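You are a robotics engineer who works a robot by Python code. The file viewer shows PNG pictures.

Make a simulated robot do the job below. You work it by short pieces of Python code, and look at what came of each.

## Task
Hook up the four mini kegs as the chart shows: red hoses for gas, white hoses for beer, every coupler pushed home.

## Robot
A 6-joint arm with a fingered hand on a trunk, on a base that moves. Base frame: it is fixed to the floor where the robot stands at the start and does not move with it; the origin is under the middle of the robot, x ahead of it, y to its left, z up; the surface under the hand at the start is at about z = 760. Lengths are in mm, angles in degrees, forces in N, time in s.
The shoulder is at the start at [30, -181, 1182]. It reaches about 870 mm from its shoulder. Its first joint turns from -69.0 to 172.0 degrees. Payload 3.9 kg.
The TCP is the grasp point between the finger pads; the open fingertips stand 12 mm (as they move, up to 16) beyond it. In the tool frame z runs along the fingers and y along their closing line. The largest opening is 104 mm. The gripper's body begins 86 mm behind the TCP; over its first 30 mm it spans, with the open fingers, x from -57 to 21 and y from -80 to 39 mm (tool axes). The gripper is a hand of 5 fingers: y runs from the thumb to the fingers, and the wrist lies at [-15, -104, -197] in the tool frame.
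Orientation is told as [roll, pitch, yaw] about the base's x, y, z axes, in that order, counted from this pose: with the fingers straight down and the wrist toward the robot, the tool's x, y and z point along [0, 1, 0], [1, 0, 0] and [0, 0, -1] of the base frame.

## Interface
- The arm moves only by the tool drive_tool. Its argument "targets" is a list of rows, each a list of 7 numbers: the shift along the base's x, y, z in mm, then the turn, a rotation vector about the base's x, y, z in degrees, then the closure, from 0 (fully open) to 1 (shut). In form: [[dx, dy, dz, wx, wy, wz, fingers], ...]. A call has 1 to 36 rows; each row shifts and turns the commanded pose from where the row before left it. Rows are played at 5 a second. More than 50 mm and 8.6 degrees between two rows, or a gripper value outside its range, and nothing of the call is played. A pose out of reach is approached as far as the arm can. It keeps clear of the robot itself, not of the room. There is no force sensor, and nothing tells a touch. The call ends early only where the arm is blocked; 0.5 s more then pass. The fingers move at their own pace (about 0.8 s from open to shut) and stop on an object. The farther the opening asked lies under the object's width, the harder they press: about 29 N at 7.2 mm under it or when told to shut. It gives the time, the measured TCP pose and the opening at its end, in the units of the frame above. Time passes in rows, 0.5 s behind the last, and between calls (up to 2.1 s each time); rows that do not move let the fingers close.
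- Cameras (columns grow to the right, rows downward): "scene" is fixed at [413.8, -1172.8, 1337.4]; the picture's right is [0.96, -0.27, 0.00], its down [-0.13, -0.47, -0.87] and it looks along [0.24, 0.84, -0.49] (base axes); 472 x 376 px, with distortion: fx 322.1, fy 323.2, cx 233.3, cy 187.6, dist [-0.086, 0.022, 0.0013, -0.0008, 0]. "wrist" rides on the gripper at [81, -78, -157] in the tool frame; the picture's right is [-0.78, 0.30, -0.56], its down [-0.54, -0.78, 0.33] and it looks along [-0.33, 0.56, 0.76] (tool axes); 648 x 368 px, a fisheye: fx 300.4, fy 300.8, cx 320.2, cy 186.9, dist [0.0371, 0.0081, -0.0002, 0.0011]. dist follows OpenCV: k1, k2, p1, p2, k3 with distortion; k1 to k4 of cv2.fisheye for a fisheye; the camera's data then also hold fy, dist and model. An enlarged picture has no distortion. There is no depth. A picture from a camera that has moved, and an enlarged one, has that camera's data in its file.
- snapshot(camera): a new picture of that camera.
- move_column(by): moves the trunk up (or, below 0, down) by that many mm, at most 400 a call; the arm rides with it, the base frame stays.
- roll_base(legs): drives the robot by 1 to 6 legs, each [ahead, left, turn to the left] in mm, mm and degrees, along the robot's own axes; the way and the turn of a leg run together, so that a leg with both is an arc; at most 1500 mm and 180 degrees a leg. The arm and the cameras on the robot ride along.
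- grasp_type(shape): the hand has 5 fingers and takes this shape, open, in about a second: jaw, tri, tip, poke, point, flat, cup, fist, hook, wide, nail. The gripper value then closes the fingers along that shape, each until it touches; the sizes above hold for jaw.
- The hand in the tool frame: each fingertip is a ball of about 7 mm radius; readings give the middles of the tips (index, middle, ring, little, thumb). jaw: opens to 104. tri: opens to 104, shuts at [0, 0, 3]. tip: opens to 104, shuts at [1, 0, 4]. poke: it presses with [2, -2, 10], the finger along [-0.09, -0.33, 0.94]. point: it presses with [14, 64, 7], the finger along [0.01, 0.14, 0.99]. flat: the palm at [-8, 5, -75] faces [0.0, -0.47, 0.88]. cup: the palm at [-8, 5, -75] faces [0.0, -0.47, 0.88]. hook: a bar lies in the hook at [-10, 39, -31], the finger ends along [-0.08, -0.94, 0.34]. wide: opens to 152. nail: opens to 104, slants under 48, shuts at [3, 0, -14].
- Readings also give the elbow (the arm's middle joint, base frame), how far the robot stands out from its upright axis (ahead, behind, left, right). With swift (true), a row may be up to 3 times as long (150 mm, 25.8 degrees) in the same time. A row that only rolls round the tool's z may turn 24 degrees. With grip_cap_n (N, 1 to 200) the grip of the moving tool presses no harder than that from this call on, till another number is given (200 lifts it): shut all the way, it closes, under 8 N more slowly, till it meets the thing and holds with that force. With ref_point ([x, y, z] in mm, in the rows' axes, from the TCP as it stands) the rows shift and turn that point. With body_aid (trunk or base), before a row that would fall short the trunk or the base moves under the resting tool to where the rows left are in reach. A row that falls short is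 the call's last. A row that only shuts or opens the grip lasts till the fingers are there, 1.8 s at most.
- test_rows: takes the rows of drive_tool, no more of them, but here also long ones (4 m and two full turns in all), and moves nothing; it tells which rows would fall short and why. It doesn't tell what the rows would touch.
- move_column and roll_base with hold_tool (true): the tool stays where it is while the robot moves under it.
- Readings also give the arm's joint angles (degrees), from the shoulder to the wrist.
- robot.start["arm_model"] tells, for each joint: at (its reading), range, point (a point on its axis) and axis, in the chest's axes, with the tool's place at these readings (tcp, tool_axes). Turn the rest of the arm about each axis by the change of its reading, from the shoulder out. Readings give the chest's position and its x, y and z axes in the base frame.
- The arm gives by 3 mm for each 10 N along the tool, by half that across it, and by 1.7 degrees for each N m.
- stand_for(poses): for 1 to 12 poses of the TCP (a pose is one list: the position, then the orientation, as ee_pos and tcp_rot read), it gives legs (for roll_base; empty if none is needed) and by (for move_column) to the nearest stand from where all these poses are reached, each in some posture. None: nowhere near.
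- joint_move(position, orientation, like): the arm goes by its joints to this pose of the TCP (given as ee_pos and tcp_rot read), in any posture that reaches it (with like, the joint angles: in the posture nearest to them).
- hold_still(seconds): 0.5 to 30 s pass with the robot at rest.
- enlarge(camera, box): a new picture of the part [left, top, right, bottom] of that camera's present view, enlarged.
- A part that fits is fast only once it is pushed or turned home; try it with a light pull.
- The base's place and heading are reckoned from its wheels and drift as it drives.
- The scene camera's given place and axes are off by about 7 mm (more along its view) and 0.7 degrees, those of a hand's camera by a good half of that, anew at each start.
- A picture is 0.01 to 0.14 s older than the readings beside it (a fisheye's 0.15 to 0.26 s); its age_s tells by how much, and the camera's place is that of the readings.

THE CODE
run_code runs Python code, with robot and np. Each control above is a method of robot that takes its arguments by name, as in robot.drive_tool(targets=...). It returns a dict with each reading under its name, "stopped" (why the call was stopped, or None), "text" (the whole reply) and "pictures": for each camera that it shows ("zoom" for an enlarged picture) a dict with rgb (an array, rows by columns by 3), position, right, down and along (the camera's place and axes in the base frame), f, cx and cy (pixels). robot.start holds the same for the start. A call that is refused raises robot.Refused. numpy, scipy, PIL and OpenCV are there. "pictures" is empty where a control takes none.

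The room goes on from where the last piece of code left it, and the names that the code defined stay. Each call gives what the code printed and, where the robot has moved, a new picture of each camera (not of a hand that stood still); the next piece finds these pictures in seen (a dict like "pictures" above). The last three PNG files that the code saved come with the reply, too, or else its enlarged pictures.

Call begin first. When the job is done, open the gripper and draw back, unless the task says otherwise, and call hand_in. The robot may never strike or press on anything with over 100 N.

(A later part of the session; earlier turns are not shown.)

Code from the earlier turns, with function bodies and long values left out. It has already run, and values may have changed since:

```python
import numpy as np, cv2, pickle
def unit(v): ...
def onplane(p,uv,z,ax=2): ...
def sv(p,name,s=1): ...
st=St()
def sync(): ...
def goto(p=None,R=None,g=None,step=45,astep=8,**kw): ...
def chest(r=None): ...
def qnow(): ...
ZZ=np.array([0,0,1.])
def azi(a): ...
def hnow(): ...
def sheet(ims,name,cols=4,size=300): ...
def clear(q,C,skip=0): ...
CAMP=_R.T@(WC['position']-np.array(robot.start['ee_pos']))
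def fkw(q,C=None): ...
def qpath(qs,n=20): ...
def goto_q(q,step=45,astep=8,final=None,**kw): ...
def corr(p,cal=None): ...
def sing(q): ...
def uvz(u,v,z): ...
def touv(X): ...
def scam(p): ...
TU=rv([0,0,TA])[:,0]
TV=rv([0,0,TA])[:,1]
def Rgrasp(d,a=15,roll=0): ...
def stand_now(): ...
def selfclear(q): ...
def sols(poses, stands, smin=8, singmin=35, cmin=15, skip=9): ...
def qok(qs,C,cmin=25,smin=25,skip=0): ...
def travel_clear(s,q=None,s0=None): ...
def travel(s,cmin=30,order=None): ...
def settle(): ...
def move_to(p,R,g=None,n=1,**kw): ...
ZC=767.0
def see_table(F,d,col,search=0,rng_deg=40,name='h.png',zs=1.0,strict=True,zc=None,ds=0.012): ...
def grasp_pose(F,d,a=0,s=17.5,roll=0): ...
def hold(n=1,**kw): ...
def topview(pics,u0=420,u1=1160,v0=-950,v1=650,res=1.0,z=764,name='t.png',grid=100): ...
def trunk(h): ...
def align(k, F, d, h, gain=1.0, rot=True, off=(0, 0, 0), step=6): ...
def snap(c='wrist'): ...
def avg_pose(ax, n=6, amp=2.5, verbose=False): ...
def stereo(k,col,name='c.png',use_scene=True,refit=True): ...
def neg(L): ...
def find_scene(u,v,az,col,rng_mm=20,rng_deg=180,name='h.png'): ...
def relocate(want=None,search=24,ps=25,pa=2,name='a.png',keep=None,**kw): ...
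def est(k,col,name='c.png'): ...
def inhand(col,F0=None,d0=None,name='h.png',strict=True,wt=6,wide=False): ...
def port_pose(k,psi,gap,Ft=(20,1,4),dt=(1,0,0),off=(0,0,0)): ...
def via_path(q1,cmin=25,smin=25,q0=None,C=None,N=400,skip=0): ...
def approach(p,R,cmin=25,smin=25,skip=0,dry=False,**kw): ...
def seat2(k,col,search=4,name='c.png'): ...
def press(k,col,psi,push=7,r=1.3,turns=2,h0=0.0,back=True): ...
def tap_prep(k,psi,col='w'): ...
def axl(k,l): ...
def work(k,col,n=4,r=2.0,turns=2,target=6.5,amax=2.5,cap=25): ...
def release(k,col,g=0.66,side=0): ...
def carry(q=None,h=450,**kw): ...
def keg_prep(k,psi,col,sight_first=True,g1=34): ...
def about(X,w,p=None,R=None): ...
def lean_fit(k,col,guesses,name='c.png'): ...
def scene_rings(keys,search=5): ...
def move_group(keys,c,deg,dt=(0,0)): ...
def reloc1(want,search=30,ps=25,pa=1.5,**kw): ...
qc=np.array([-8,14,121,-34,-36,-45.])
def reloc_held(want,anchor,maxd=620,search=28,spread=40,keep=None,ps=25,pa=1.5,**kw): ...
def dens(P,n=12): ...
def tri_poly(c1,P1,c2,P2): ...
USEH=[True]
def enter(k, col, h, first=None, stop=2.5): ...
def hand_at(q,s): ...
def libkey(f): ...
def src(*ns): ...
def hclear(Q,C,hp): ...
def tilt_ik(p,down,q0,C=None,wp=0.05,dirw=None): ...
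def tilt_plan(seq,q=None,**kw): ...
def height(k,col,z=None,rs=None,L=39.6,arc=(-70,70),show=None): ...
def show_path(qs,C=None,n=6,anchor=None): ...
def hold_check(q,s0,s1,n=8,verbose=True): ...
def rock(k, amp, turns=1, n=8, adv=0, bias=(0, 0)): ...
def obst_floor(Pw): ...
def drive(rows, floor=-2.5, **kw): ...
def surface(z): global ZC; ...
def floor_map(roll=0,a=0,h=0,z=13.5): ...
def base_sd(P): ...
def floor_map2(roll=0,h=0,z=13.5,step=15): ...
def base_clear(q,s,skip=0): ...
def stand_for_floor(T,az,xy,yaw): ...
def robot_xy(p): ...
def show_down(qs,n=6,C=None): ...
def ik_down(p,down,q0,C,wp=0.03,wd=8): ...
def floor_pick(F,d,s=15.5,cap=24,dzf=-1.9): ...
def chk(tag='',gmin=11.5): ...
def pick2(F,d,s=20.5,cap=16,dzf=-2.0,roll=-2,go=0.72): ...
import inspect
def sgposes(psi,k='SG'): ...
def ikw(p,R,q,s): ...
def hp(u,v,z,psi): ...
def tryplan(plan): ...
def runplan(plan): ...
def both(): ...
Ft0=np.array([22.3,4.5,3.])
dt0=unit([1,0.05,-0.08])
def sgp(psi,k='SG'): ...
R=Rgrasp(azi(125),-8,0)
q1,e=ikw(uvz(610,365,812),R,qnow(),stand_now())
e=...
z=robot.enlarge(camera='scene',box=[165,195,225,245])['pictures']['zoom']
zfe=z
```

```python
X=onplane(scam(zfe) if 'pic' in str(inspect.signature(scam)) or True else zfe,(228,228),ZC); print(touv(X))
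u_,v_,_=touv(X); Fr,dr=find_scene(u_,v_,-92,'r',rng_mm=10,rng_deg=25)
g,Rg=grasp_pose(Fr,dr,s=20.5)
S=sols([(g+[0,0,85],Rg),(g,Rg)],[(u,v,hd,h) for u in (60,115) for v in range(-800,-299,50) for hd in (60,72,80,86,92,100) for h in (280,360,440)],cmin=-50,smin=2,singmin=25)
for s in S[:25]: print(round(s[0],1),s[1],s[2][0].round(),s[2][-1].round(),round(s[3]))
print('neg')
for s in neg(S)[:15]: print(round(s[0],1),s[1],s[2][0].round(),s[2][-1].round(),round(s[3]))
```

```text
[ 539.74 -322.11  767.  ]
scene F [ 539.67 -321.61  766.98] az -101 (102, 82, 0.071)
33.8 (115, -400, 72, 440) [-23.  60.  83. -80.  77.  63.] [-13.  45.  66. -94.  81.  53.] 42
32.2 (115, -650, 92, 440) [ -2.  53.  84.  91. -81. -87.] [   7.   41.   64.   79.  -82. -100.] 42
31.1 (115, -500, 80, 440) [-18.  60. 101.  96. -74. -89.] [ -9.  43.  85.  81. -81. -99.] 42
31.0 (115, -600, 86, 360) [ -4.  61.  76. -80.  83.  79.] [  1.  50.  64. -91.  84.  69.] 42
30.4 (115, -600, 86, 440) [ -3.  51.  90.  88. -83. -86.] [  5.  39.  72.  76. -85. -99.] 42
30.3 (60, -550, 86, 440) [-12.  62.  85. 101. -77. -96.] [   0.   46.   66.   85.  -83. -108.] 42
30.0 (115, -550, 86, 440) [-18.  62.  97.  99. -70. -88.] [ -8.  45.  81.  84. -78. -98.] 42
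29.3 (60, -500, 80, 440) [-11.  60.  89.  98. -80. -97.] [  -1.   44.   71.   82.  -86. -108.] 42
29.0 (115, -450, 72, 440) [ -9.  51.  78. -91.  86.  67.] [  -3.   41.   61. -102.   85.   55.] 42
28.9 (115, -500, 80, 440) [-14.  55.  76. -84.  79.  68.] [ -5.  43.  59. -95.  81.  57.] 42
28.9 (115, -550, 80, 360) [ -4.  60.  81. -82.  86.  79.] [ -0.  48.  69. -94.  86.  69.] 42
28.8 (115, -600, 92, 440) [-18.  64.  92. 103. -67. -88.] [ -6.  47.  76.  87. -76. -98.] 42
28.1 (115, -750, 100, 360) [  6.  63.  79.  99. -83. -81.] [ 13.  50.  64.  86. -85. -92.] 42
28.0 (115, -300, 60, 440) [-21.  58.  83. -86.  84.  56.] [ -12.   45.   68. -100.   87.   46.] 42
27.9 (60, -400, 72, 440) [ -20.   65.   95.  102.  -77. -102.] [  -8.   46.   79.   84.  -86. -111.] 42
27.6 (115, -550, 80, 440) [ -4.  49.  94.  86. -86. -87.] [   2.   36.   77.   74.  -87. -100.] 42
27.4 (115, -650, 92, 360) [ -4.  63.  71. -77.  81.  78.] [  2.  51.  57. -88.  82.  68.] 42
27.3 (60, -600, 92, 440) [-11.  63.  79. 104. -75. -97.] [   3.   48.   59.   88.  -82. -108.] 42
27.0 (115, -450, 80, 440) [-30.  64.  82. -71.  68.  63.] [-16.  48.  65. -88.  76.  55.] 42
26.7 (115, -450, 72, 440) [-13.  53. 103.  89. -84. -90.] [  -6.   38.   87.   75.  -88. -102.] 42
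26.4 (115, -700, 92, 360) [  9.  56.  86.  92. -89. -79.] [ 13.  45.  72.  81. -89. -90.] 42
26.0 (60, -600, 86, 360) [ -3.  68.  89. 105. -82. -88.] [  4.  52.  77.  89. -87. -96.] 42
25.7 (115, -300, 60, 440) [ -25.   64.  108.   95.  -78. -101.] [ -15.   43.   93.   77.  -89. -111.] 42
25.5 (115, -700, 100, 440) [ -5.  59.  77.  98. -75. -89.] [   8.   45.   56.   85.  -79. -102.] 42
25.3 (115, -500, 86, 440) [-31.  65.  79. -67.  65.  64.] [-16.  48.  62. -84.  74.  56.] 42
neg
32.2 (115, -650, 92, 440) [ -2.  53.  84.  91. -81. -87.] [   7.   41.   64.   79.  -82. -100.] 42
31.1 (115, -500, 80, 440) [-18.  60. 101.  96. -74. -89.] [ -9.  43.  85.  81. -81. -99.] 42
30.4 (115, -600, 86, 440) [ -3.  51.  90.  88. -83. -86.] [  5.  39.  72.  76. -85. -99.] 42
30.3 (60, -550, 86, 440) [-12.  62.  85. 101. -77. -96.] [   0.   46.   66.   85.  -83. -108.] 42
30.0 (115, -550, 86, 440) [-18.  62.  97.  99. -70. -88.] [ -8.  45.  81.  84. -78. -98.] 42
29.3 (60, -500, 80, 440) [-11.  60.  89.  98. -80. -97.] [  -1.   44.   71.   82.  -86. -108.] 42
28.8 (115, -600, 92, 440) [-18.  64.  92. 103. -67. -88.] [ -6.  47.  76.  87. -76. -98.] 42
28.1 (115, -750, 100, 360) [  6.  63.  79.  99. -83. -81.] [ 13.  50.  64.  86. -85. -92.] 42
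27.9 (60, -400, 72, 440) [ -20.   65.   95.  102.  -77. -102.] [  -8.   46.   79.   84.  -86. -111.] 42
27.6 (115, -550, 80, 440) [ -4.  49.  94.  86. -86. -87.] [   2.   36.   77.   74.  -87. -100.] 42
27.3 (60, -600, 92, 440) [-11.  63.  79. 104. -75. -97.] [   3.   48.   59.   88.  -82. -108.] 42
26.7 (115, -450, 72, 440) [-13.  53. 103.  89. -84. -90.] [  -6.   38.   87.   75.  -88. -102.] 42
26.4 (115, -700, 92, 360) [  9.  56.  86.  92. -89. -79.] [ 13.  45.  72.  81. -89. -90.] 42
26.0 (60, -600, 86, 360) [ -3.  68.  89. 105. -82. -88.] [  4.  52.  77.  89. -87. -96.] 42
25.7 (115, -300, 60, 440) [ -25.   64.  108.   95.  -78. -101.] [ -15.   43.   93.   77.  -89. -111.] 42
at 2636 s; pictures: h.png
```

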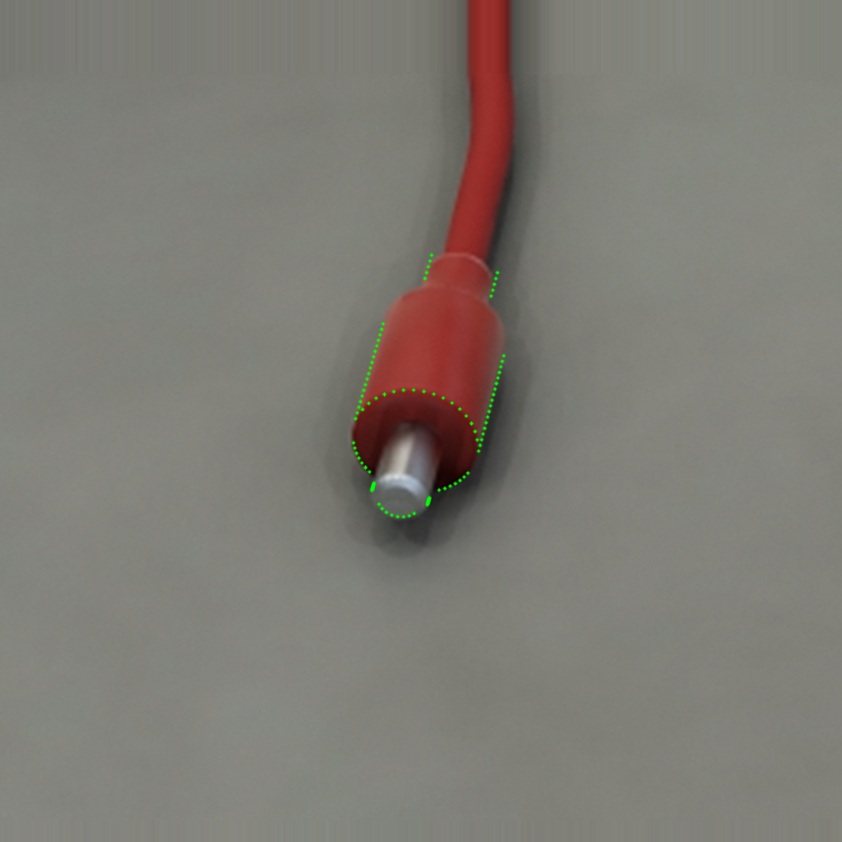

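```python
def mp(psi,k='M1'): return [port_pose(k,psi,g_,Ft0,dt0) for g_ in (-2,34,90,150)]
g,Rg=grasp_pose(Fr,dr,s=20.5)
for stn in [(115,v,hd) for v in (-550,-500,-450,-400) for hd in (66,72,76,80)]:
    Sp=neg(sols([(g+[0,0,85],Rg),(g,Rg)],[(*stn,440)],cmin=-50,smin=2,singmin=25))
    row=[]
    for psi in (0,-10,-20):
        USEH[0]=False; Sm=neg(sols(mp(psi),[(*stn,h) for h in (160,200,240,280,320,380,440)])); USEH[0]=True
        row.append((psi,round(Sm[0][0]),Sm[0][1][3],round(Sm[0][3])) if Sm else None)
    print(stn,round(Sp[0][0]) if Sp else None,row)
```

```text
(115, -550, 66) 6 [(0, 26, 200, 24), (-10, 22, 200, 21), (-20, 19, 160, 15)]
(115, -550, 72) 14 [(0, 31, 200, 24), (-10, 32, 200, 21), (-20, 28, 200, 17)]
(115, -550, 76) 20 [(0, 34, 200, 24), (-10, 38, 200, 21), (-20, 34, 200, 17)]
(115, -550, 80) 28 [(0, 31, 200, 24), (-10, 41, 160, 19), (-20, 39, 200, 17)]
(115, -500, 66) 10 [(0, 32, 200, 17), (-10, 28, 200, 19), (-20, 24, 200, 17)]
(115, -500, 72) 20 [(0, 34, 200, 24), (-10, 39, 200, 21), (-20, 34, 200, 17)]
(115, -500, 76) 27 [(0, 30, 240, 24), (-10, 43, 200, 21), (-20, 41, 200, 17)]
(115, -500, 80) 31 [(0, 24, 320, 24), (-10, 35, 280, 21), (-20, 43, 200, 17)]
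(115, -450, 66) 16 [(0, 34, 200, 22), (-10, 32, 240, 21), (-20, 28, 240, 17)]
(115, -450, 72) 27 [(0, 24, 280, 24), (-10, 39, 240, 21), (-20, 41, 200, 17)]
(115, -450, 76) 28 [(0, 22, 380, 24), (-10, 33, 280, 21), (-20, 44, 240, 17)]
(115, -450, 80) None [(0, 17, 380, 24), (-10, 29, 380, 21), (-20, 37, 320, 17)]
(115, -400, 66) 23 [(0, 25, 240, 24), (-10, 40, 200, 21), (-20, 35, 240, 17)]
(115, -400, 72) 24 [(0, 22, 380, 24), (-10, 32, 320, 21), (-20, 42, 280, 17)]
(115, -400, 76) None [(0, 22, 440, 24), (-10, 31, 380, 21), (-20, 36, 320, 17)]
(115, -400, 80) None [None, (-10, 23, 440, 21), (-20, 32, 380, 17)]
at 2636 s; pictures: none, as the robot has not moved
```

```python
qs=via_path(qc); print(qs, touv(fkw(qc)[0]))
sync()
for q in qs: goto_q(q,step=35,astep=7); sync()
print(travel_clear((112,-500,76,440)))
travel((112,-500,76)); print(touv(st.p))
```

```text
[array([ -8.,  14., 121., -34., -36., -45.])] [ 589.74  258.98 1119.51]
{'turn_first': np.float64(198.63810195339937), 'move_first': np.float64(198.63810195339937)}
stand [ 107. -505.   76.  440.] turn_first 199
[ 588.42 -143.13 1116.4 ]
at 2644 s; pictures: scene, wrist
```

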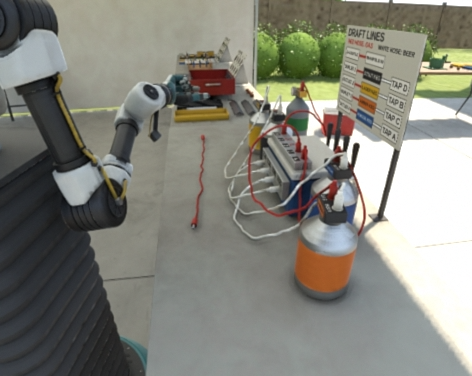

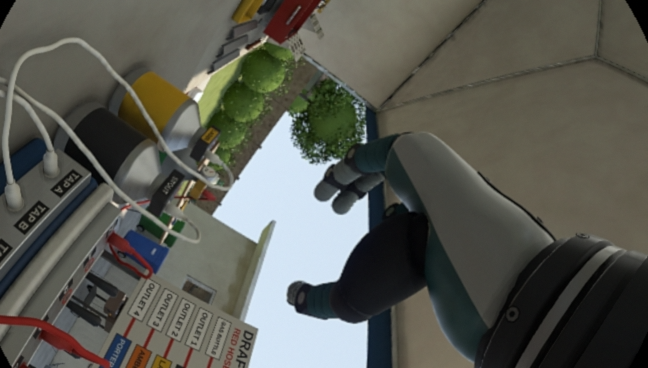

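```python
relocate(['M1','M2','SG'],search=28,zmin=1080); print(np.round(stand_now()),touv(st.p).round())
c1=st.p+st.R@CAMP
relocate(['M1','M2'],search=8,keep=st.obs,ps=8,pa=1,zmin=1080,avoid=[c1],dmax=300,name='b.png'); print(np.round(stand_now()),touv(st.p).round(),qnow().round())
```

```text
loc [['SG', 'M1', 'M2']] shift [-1.48 -4.43  0.  ] dyaw 0.03 maxres 0.4
[ 107. -500.   76.  440.] [ 856. -102. 1179.]
loc [['SG', 'M1', 'M2'], ['M1', 'M2']] shift [ 0.24 -0.08  0.  ] dyaw 0.03 maxres 0.7
[ 107. -499.   76.  440.] [ 894. -148. 1121.] [ 17.  42.  73. -31. -31. -11.]
at 2651 s; pictures: scene, wrist, a.png, b.png
```

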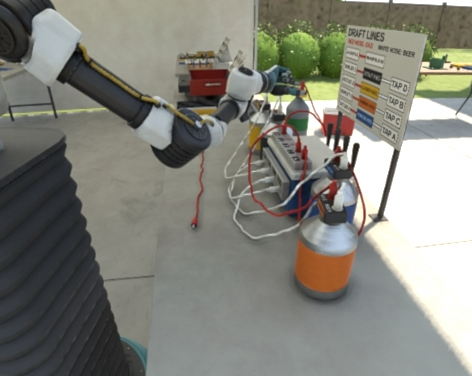

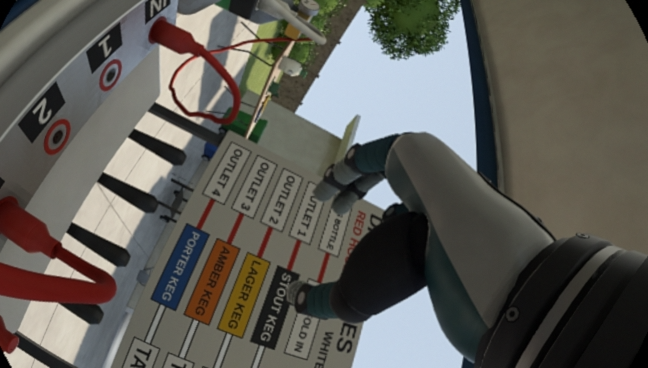

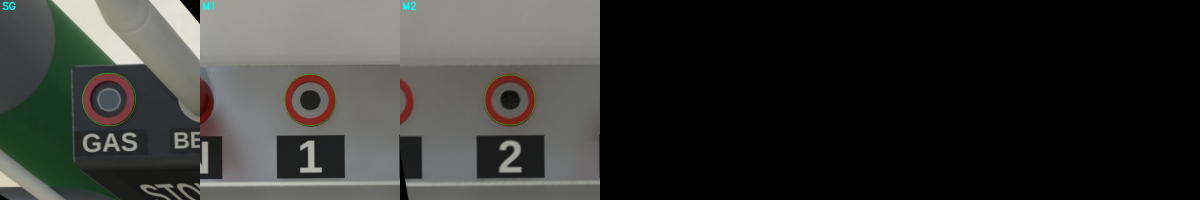

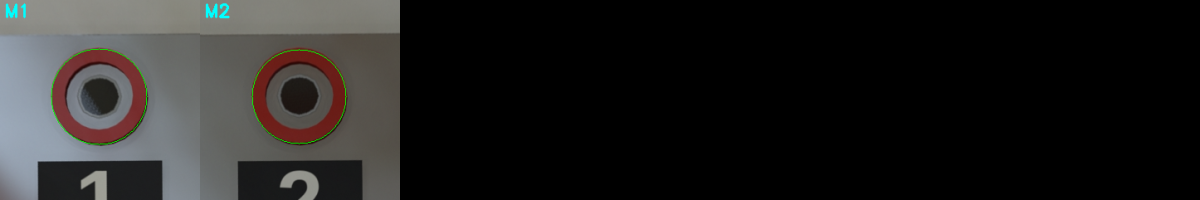

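```python
sync(); qs=via_path(qc)
for q in qs: goto_q(q,step=35,astep=7); sync()
Fr,dr=find_scene(539.7,-321.6,-101,'r',rng_mm=6,rng_deg=15,name=None)
g,Rg=grasp_pose(Fr,dr,s=20.5)
qs=approach(g+[0,0,90],Rg,dry=True); print([q.round() for q in qs])
pa=qpath([qnow()]+qs,8)
for q in pa: P,R=fkw(q); print(q.round(),touv(P).round(),touv(P+R@[-15,-104,-197]).round(),round(clear(q,chest())[0]))
```

```text
scene F [ 538.78 -330.64  766.96] az -99 (102, 44, 0.21)
[array([ -9.,  53.,  99.,  89., -86., -91.])]
[ -8.  15. 120. -34. -36. -44.] [ 590. -141. 1118.] [ 441. -305. 1145.] 203
[ -8.  20. 117. -17. -43. -50.] [ 610. -141. 1047.] [ 475. -300. 1127.] 207
[ -8.  26. 114.   1. -50. -57.] [ 619. -153.  980.] [ 508. -297. 1110.] 185
[ -9.  31. 111.  19. -57. -64.] [ 617. -176.  922.] [ 540. -296. 1093.] 142
[ -9.  37. 108.  36. -64. -70.] [ 606. -207.  878.] [ 571. -298. 1079.] 99
[ -9.  42. 105.  54. -72. -77.] [ 588. -244.  854.] [ 599. -303. 1069.] 77
[ -9.  47. 102.  71. -79. -84.] [ 566. -282.  849.] [ 624. -309. 1063.] 76
[ -9.  53.  99.  89. -86. -91.] [ 543. -315.  865.] [ 648. -317. 1062.] 96
at 2654 s; pictures: scene, wrist, 3907_zoom.png
```

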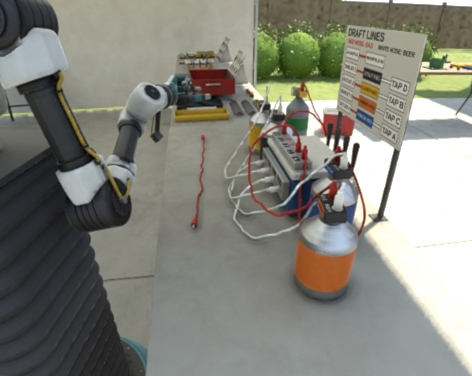

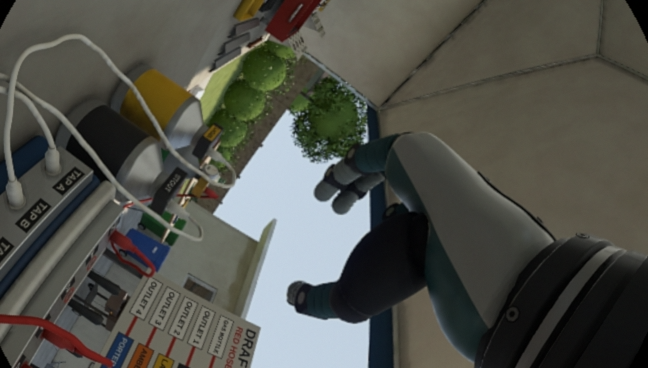

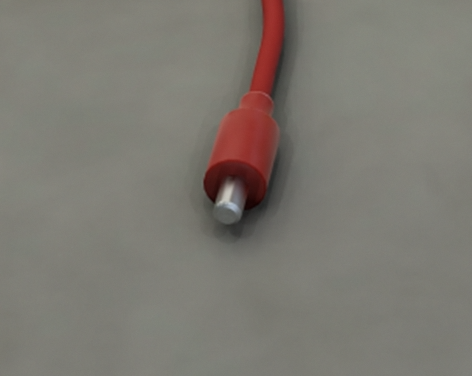

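```python
Fr,dr=uvz(539.7,-323,ZC),azi(-101); g,Rg=grasp_pose(Fr,dr,s=20.5)
goto(g=0.6); approach(g+[0,0,90],Rg,step=30,astep=7); settle()
out=see_table(Fr,dr,'r',search=25,rng_deg=20,zs=0.4,strict=False); print(out)
```

```text
table F [ 539.49 -323.54  766.4 ] az -101.5 dz -0.02 (108, 100, 0.027) score 0.94
(array([ 479.33, -431.72,  766.4 ]), array([-0.43, -0.9 , -0.02]))
at 2661 s; pictures: scene, wrist, h.png
```

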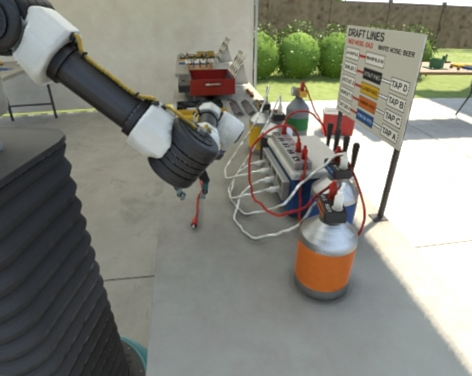

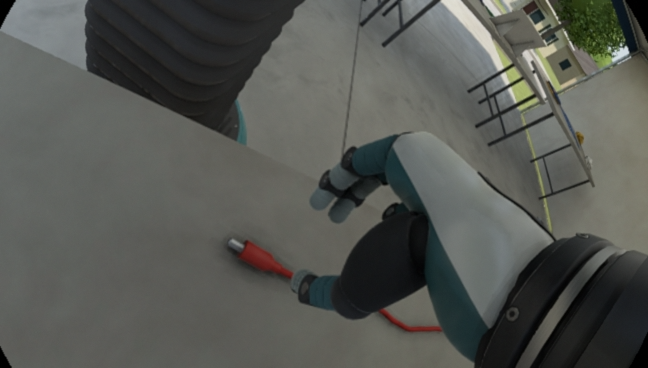

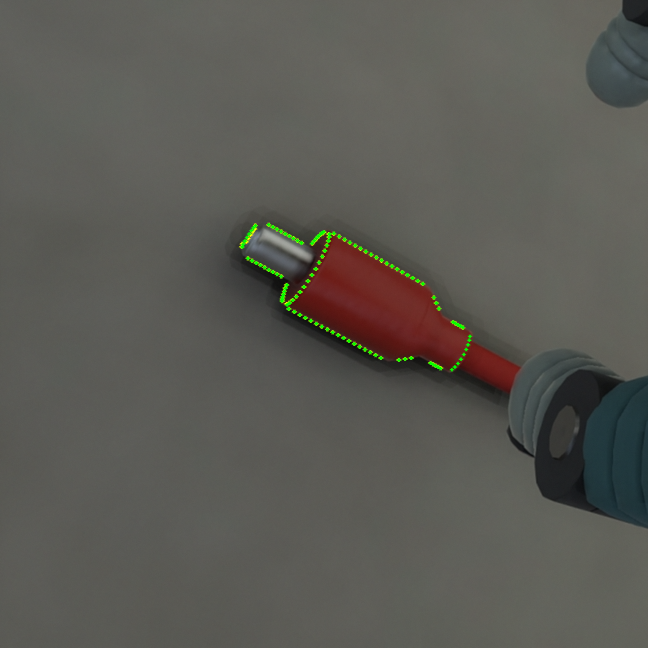

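```python
Fr,dr=out; r_=pick2(Fr,dr); print(st.r['finger_gap'],st.Ft,st.dt,touv(st.p),qnow().round())
```

```text
table F [ 538.75 -324.21  768.06] az -101.6 dz -0.01 (104, 92, 0.033) score 0.0
3 [1.11 0.56 0.23] [1.2 0.3 3.2]
0 [ 0.65 -0.33  1.13] [ 0.6 -0.5  1.1]
-2.0 [ 0.61 -0.67  3.14] [ 0.4 -0.8  1.1]
closed 18.0 [0.24 0.24 2.11]
16.5 [[8.6, 14.3, 2.0], [-8.0, 13.6, 3.0], [-24.9, -4.5, -65.0], [-36.6, -5.3, -70.1], [0.7, -12.1, 1.7]]
inhand F [19.28  2.31  4.37] tip [32.76  2.1   3.68] tilt -2.9 yaw -0.9 (91, 79, 0.046) gap 16.5
16.5 [19.28  2.31  4.37] [ 1.   -0.02 -0.05] [ 543.   -304.34  792.9 ] [ -2.  40.  84.  79. -89. -99.]
at 2676 s; pictures: scene, wrist, h.png
```

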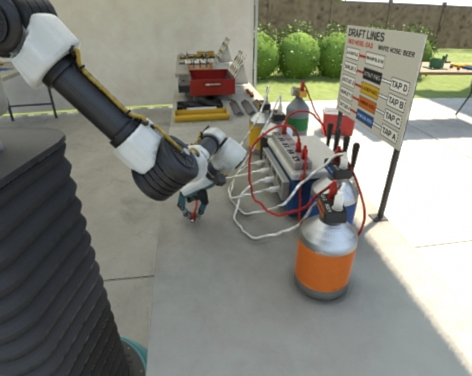

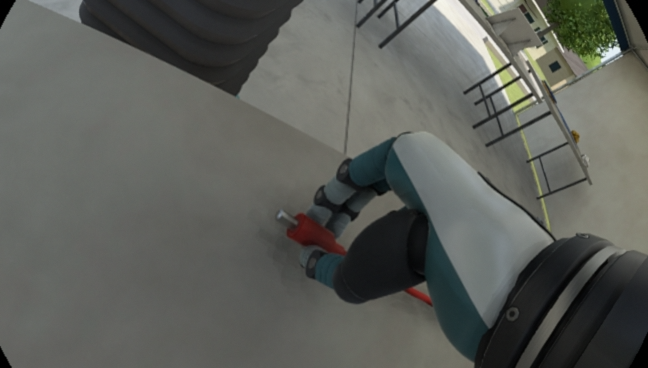

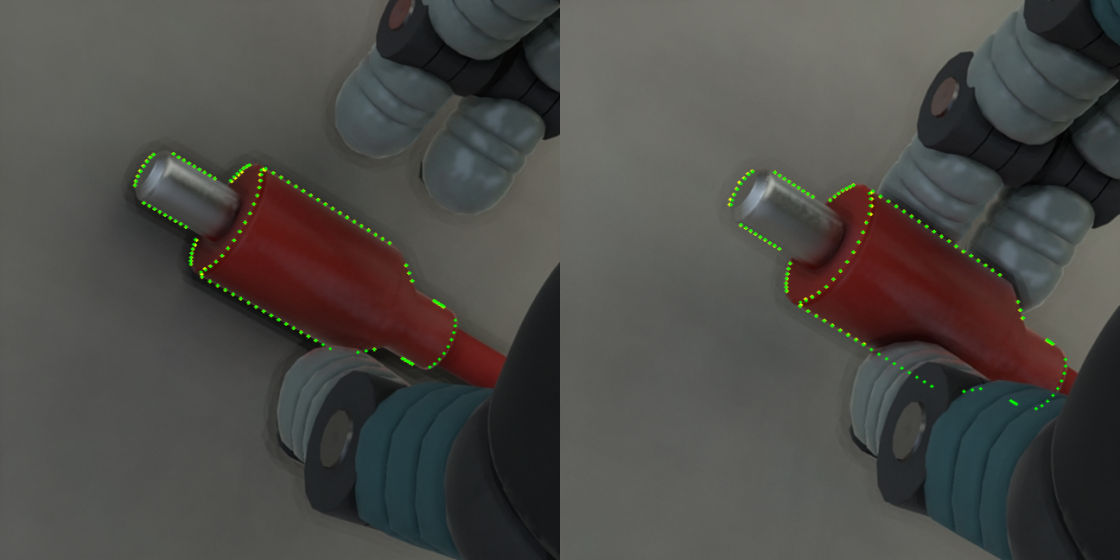

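```python
T3=np.array([TU,TV,ZZ]).T
def descr(q,C=None):
    C=C or chest(); P,R=fkw(q,C); print(q.round(),touv(P).round(),'down',(R.T@-ZZ).round(2),'pin',(R[:,0]@T3).round(2),'fing',(R[:,2]@T3).round(2),'wr',touv(P+R@[-15,-104,-197]).round(),'cam',touv(P+R@CAMP).round(),round(clear(q,C,skip=3)[0]),round(sing(q)[0]),round(selfclear(q[None])[0]))
q=qnow(); s=stand_now(); C=chest()
R0_=st.R.copy()
qa,e=ikw(uvz(560,-420,800),R0_,q,s); descr(qa); print(e)
seq=[((590,-400,850),(0,.55,.83)),((620,-360,930),(.25,.9,.35)),((650,-300,1020),(.65,.75,0)),((700,-220,1090),(.97,.2,-.1))]
qq=qa; QS=[qa]
for p,dn in seq:
    qq=ik_down(uvz(*p),unit(dn),qq,C); descr(qq); QS.append(qq)
qt,e=ikw(*port_pose('M1',-10,130,st.Ft,st.dt),qq,s); descr(qt); print(e)
```

```text
[ -28.   61.   93.  102.  -69. -108.] [ 560. -426.  802.] down [ 0.   -0.04  1.  ] pin [-0.2  -0.98 -0.  ] fing [-0.03  0.01 -1.  ] wr [ 671. -434.  996.] cam [ 625. -522.  956.] 54 79 235
0.00042889419586238206
[-34.  60. 118.  53. -72. -82.] [ 593. -398.  848.] down [-0.01  0.54  0.84] pin [ 0.03 -1.    0.01] fing [ 0.54  0.01 -0.84] wr [ 573. -383. 1070.] cam [ 576. -479. 1023.] 77 50 217
[-38.  44. 126.  -0. -70. -76.] [ 628. -357.  924.] down [0.25 0.9  0.36] pin [ 0.15 -0.96 -0.25] fing [ 0.9   0.24 -0.36] wr [ 489. -407. 1092.] cam [ 529. -485. 1030.] 129 56 163
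[-34.  40. 125. -28. -61. -53.] [ 651. -300. 1022.] down [0.65 0.76 0.01] pin [ 0.14 -0.75 -0.65] fing [ 0.98  0.2  -0.01] wr [ 469. -394. 1112.] cam [ 519. -441. 1029.] 189 60 144
[-18.  40. 110. -51. -47. -12.] [ 699. -222. 1092.] down [ 0.97  0.21 -0.09] pin [ 0.1  -0.2  -0.97] fing [0.99 0.08 0.09] wr [ 508. -335. 1111.] cam [ 556. -326. 1016.] 201 88 190
[ 24.  34.  55. -75. -31.  16.] [ 876. -125. 1098.] down [ 1.   -0.02 -0.05] pin [ 0.05  0.01 -1.  ] fing [ 0.98 -0.18  0.05] wr [ 663. -192. 1101.] cam [ 712. -173. 1008.] 63 62 236
0.011213699235064616
at 2676 s; pictures: none, as the robot has not moved
```

```python
sync(); hold(2,grip_cap_n=20)
for q in QS[:3]:
    goto_q(q,step=15,astep=4); sync(); print(touv(st.p).round(),st.r['finger_gap']); assert st.r['finger_gap']>13
inhand('r',strict=False)
```

```text
[ 564. -426.  800.] 14.1
[ 596. -399.  846.] 14.1
[ 631. -359.  922.] 14.0
inhand F [19.74  1.49  3.94] tip [33.23  1.26  3.34] tilt -2.5 yaw -1.0 (91, 70, 0.052) gap 14.0
at 2686 s; pictures: scene, wrist, h.png
```

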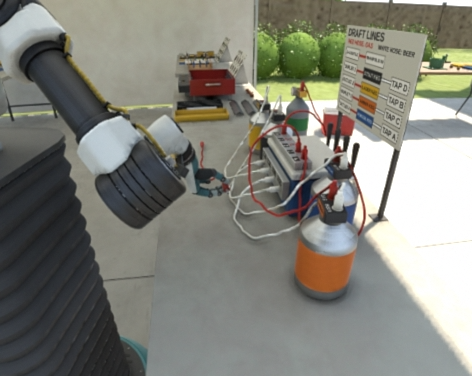

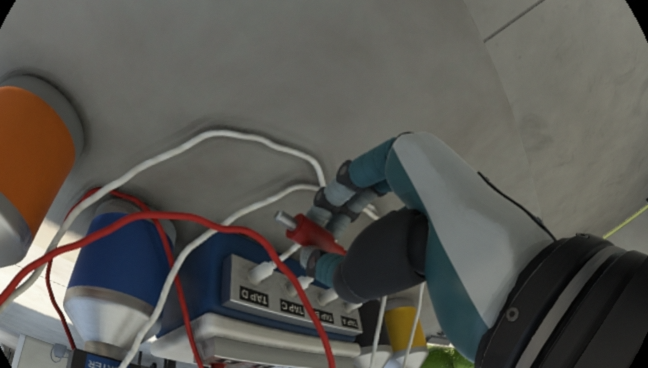

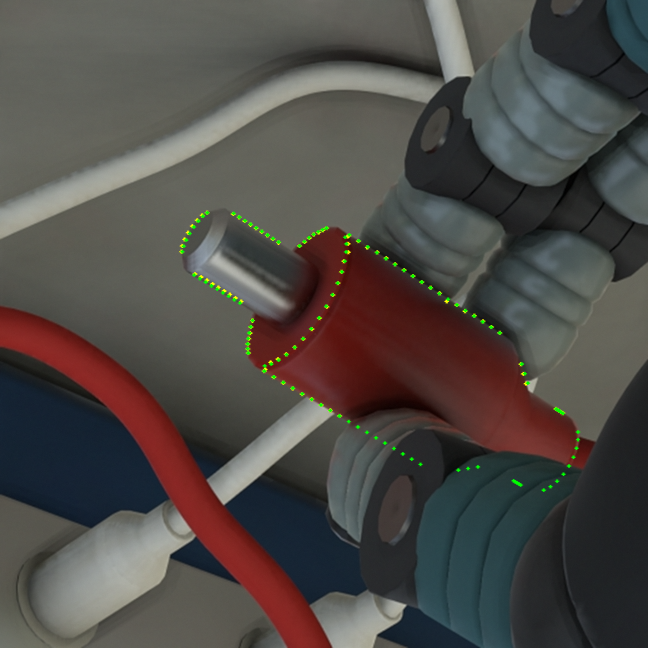

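```python
for q in QS[3:]:
    goto_q(q,step=15,astep=4); sync(); print(touv(st.p).round(),st.r['finger_gap']); assert st.r['finger_gap']>12.5
inhand('r',strict=False)
z=robot.enlarge(camera='scene',box=[150,50,330,240])['pictures']['zoom']; sv(z,'a.png')
```

```text
[ 654. -301. 1018.] 14.1
[ 704. -224. 1092.] 14.0
inhand F [20.37 -0.06  4.31] tip [33.81 -1.29  4.08] tilt -1.0 yaw -5.2 (91, 72, 0.048) gap 14.0
at 2692 s; pictures: scene, wrist, h.png, a.png
```

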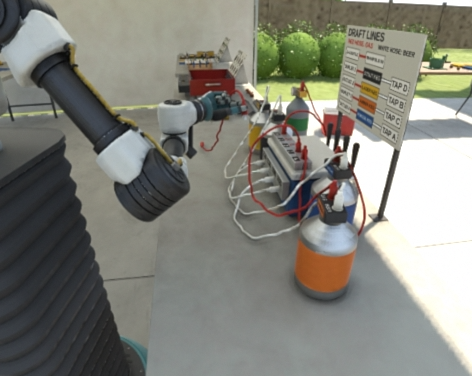

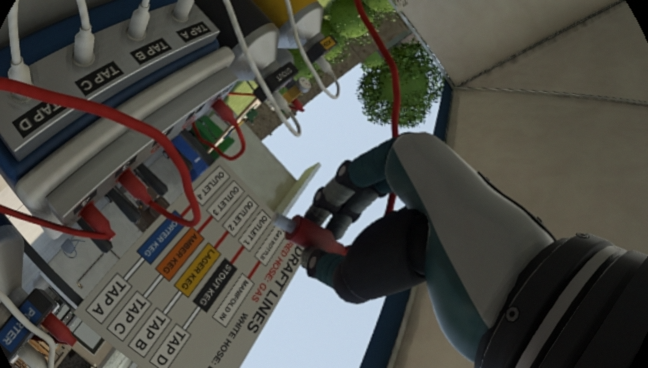

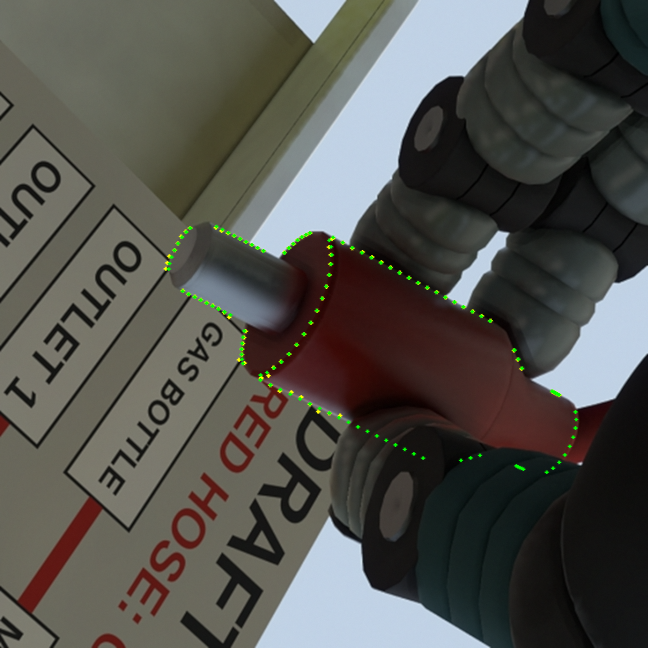

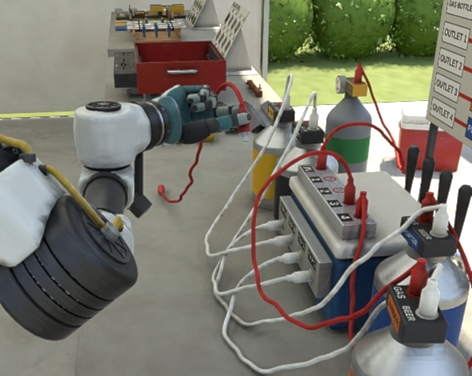

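```python
k='M1'; psi=-12
p,R=port_pose(k,psi,135,st.Ft,st.dt)
q1,e=ikw(p,R,qnow(),stand_now()); print(e,np.round(qok([qnow(),q1],chest(),skip=3)))
sync(); goto_q(q1,step=15,astep=4,final=(p,R)); print(st.r['finger_gap'])
USEH[0]=False
trunk(220); print(qnow().round(),hnow(),touv(st.p),st.r['finger_gap'])
inhand('r',strict=False)
```

```text
0.011656441523731813 [ 70.  65. 189.]
13.5
[ 42.  41.  87. -29. -53. -33.] 220.0 [ 875.81 -116.44 1103.  ] 13.2
inhand F [20.73 -0.49  8.3 ] tip [33.92 -2.12 10.66] tilt 10.2 yaw -6.9 (91, 64, 0.054) gap 13.2
at 2701 s; pictures: scene, wrist, h.png
```

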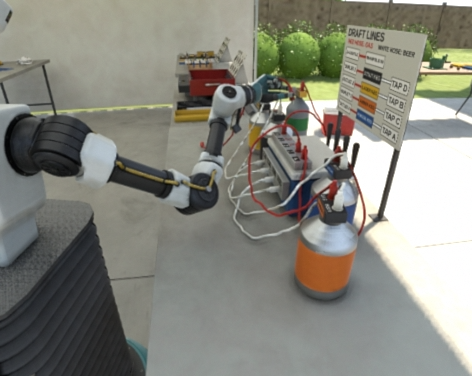

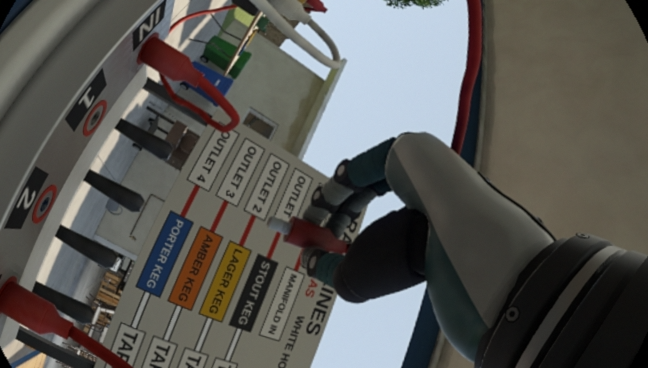

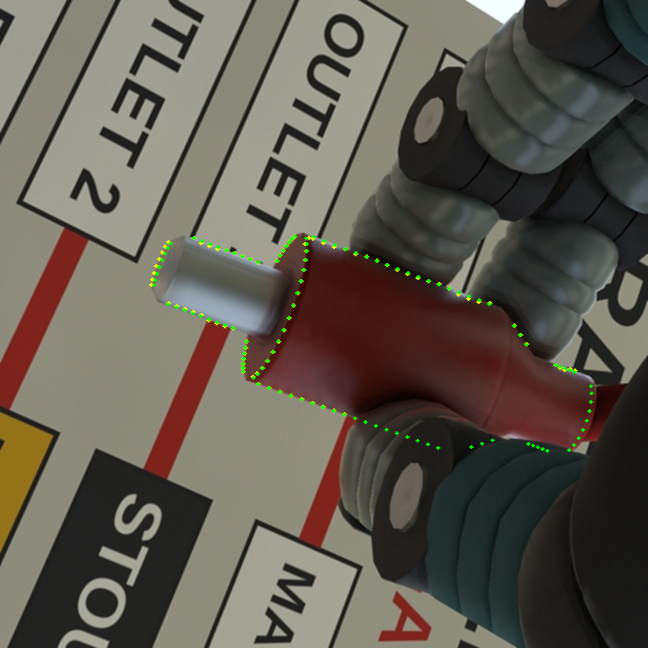

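```python
hold(1,grip_cap_n=17)
move_to(*port_pose(k,psi,75,st.Ft,st.dt),step=12,astep=3); inhand('r',name=None,strict=False)
move_to(*port_pose(k,psi,34,st.Ft,st.dt),step=8,astep=3); avg_pose(ZZ,4); settle()
F,d=stereo(k,'r'); print(st.r['finger_gap'],qnow().round())
```

```text
inhand F [21.28 -0.47  8.91] tip [34.41 -2.01 11.67] tilt 11.9 yaw -6.6 (92, 74, 0.063) gap 12.6
inhand F [21.16 -0.2   9.74] tip [34.15 -1.48 13.18] tilt 14.8 yaw -5.4 (92, 78, 0.071) gap 12.6
scene fit (61, 44, 0.075) views 63 depth change -1.8 scene lateral 1.59
  tip [ 0.13  0.86 20.84] face [-0.65  0.83 34.02] axis off [ 0.14 -3.41  0.  ] Ft [21.73 -0.94  8.21] dt [ 0.96 -0.09  0.26]
12.6 [ 35.  41.  86. -25. -54. -21.]
at 2716 s; pictures: scene, wrist, c.png
```

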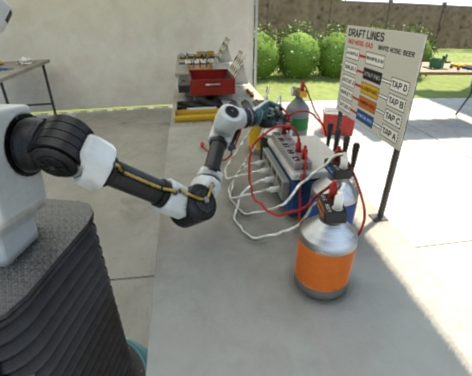

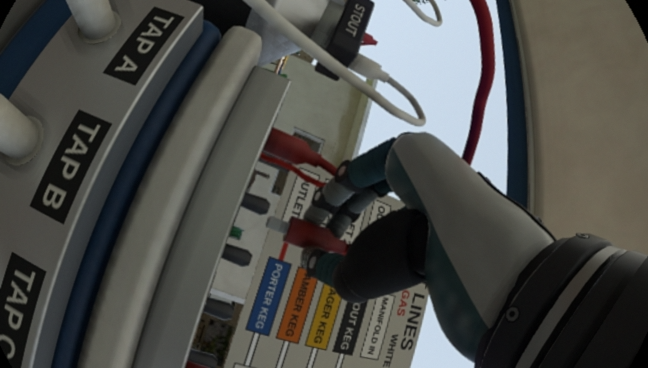

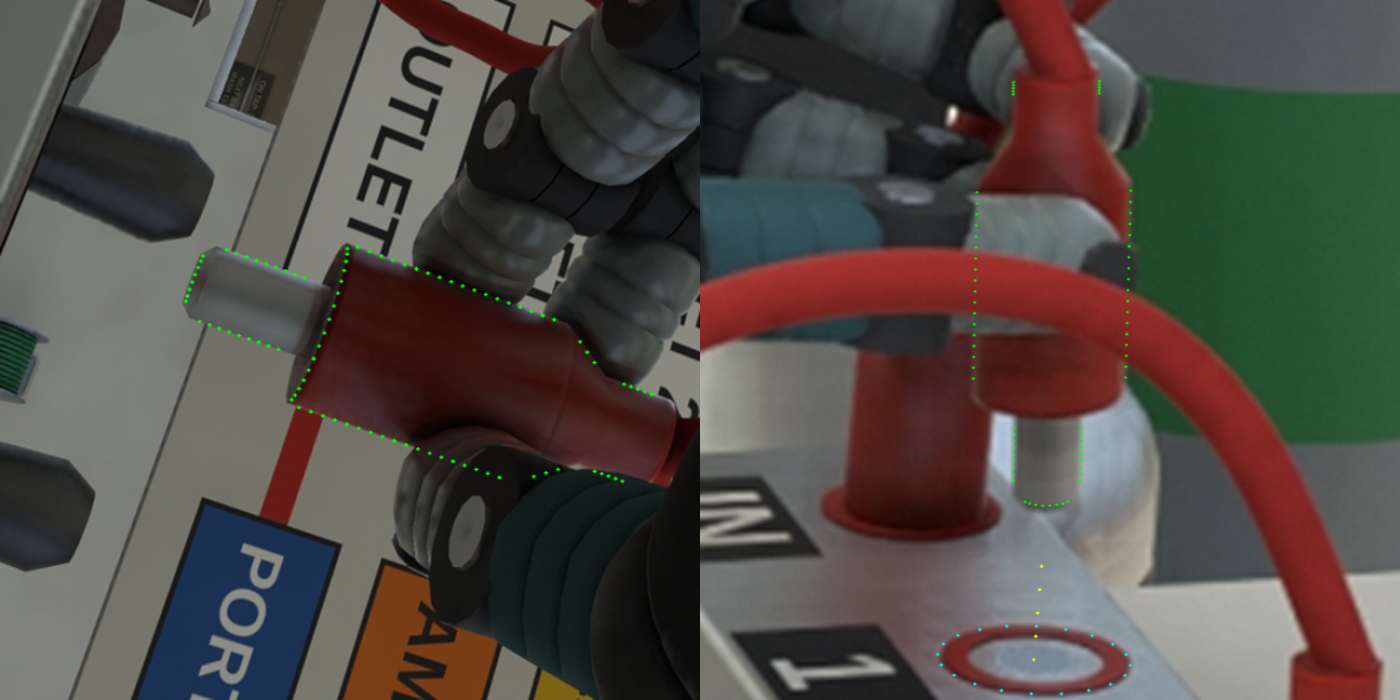

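```python
align(k,F,d,9,gain=.9)
F,d=stereo(k,'r',name='c1.png'); align(k,F,d,2.8,gain=.8); snap()
e_=est(k,'r'); print(e_,st.r['finger_gap'])
```

```text
inhand F [21.36 -0.2   9.69] tip [34.39 -1.59 12.95] tilt 14.1 yaw -5.9 (78, 68, 0.033) gap 12.6
scene fit (63, 36, 0.134) views 62 depth change -2.4 scene lateral 2.13
  tip [-0.85 -0.04  8.72] face [-0.76  0.01 21.92] axis off [-0.24  0.43  0.  ] Ft [22.14 -1.2   7.61] dt [ 0.96 -0.1   0.25]
model tip [-0.17 -0.01  2.8 ] scene tip [ 0.41 -0.57  1.81] (62, 31, 0.148) lag [-0.2   0.85 -1.12]
(array([ 860.7 , -312.15,  962.3 ]), array([-0.01, -0.  , -1.  ])) 12.6
at 2719 s; pictures: scene, wrist, c1.png, c.png
```

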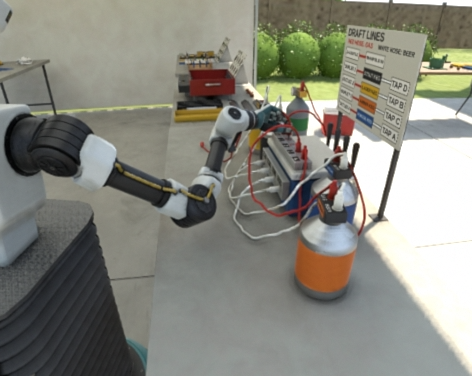

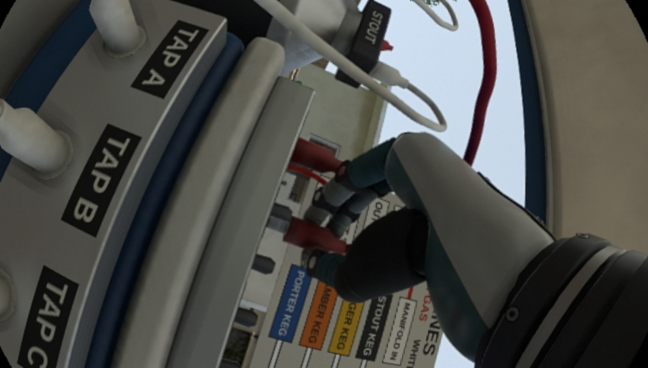

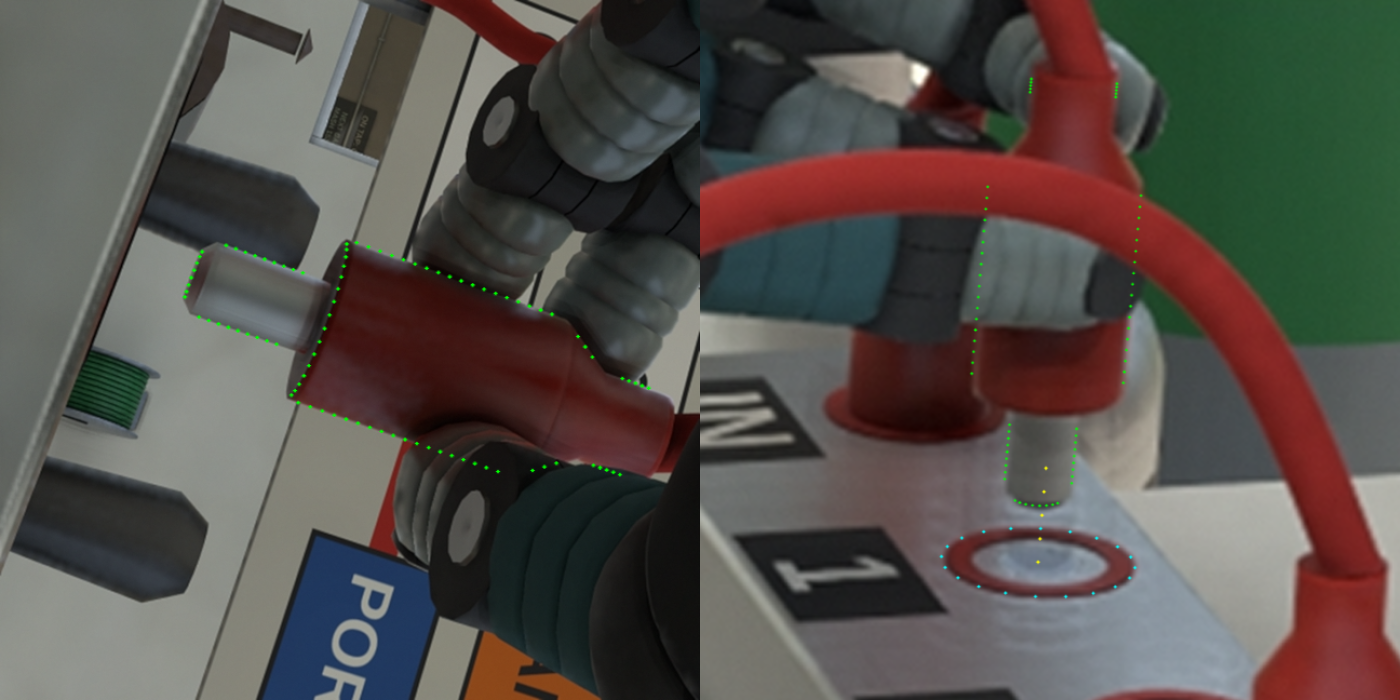

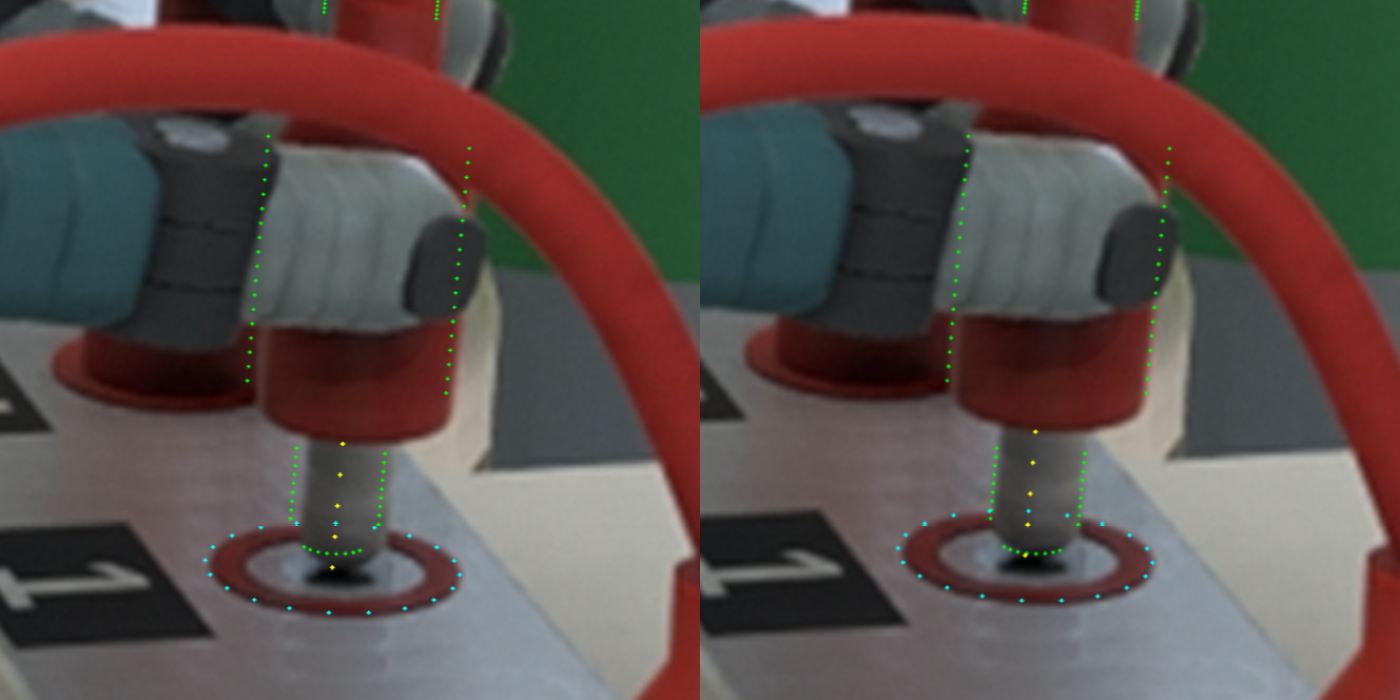

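```python
goto(st.cp-0.5*TU+0.4*TV); ims=enter(k,'r',2.0); sheet(ims,'c.png',cols=2,size=600); print(st.ok)
```

```text
in 0.7 [ 0.26  0.01 -0.54] 12.6
in 3.2 [-0.32 -0.3  -0.17] 12.6
in 5.7 [-0.64 -0.17 -0.15] 12.6
in 8.2 [-0.69 -0.32  1.87] 12.5
True
at 2722 s; pictures: scene, wrist, c.png
```

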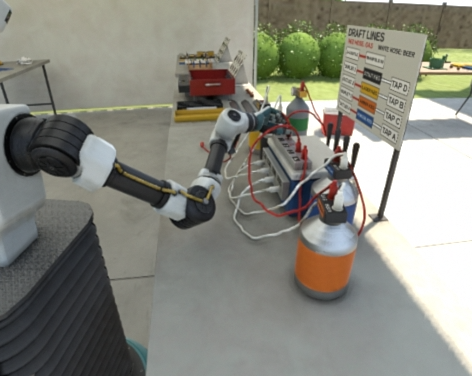

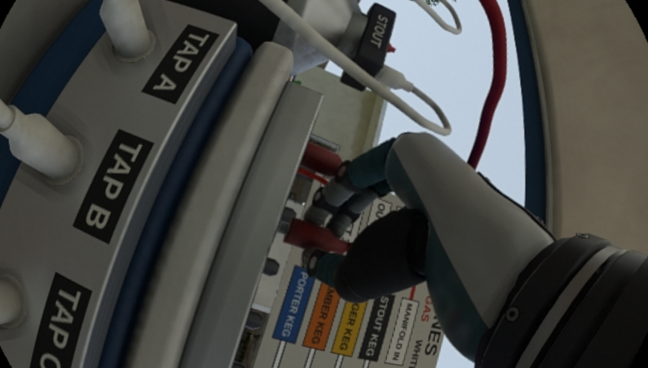

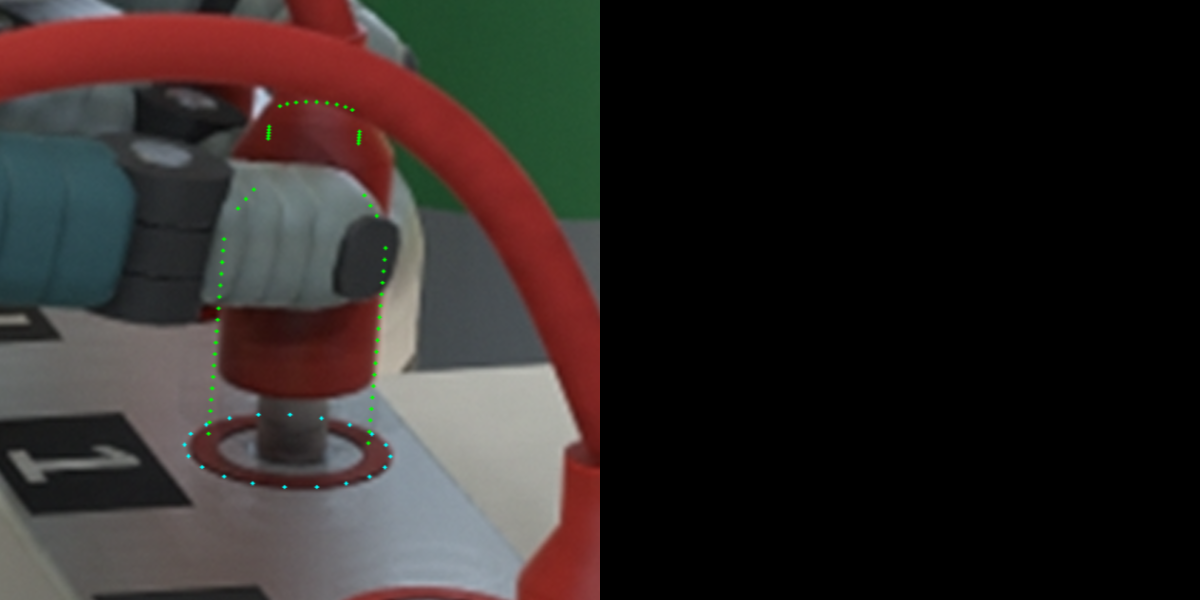

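```python
ims=work(k,'r',n=4,r=1.5,turns=1,target=6.0,cap=22); sheet(ims,'c.png',cols=4,size=400)
```

```text
adv 2.5 [-0.79  1.51  1.77] [ 0.32 -0.02  0.12] 11.4
adv 2.5 [-0.67  0.52  3.91] [ 0.4  -0.12  0.17] 11.4
adv 2.1 [-0.47  0.15  4.93] [ 0.48 -0.24  0.17] 11.3
adv 1.1 [-0.64  0.01  5.56] [ 0.49 -0.24  0.17] 11.4
at 2732 s; pictures: scene, wrist, c.png
```

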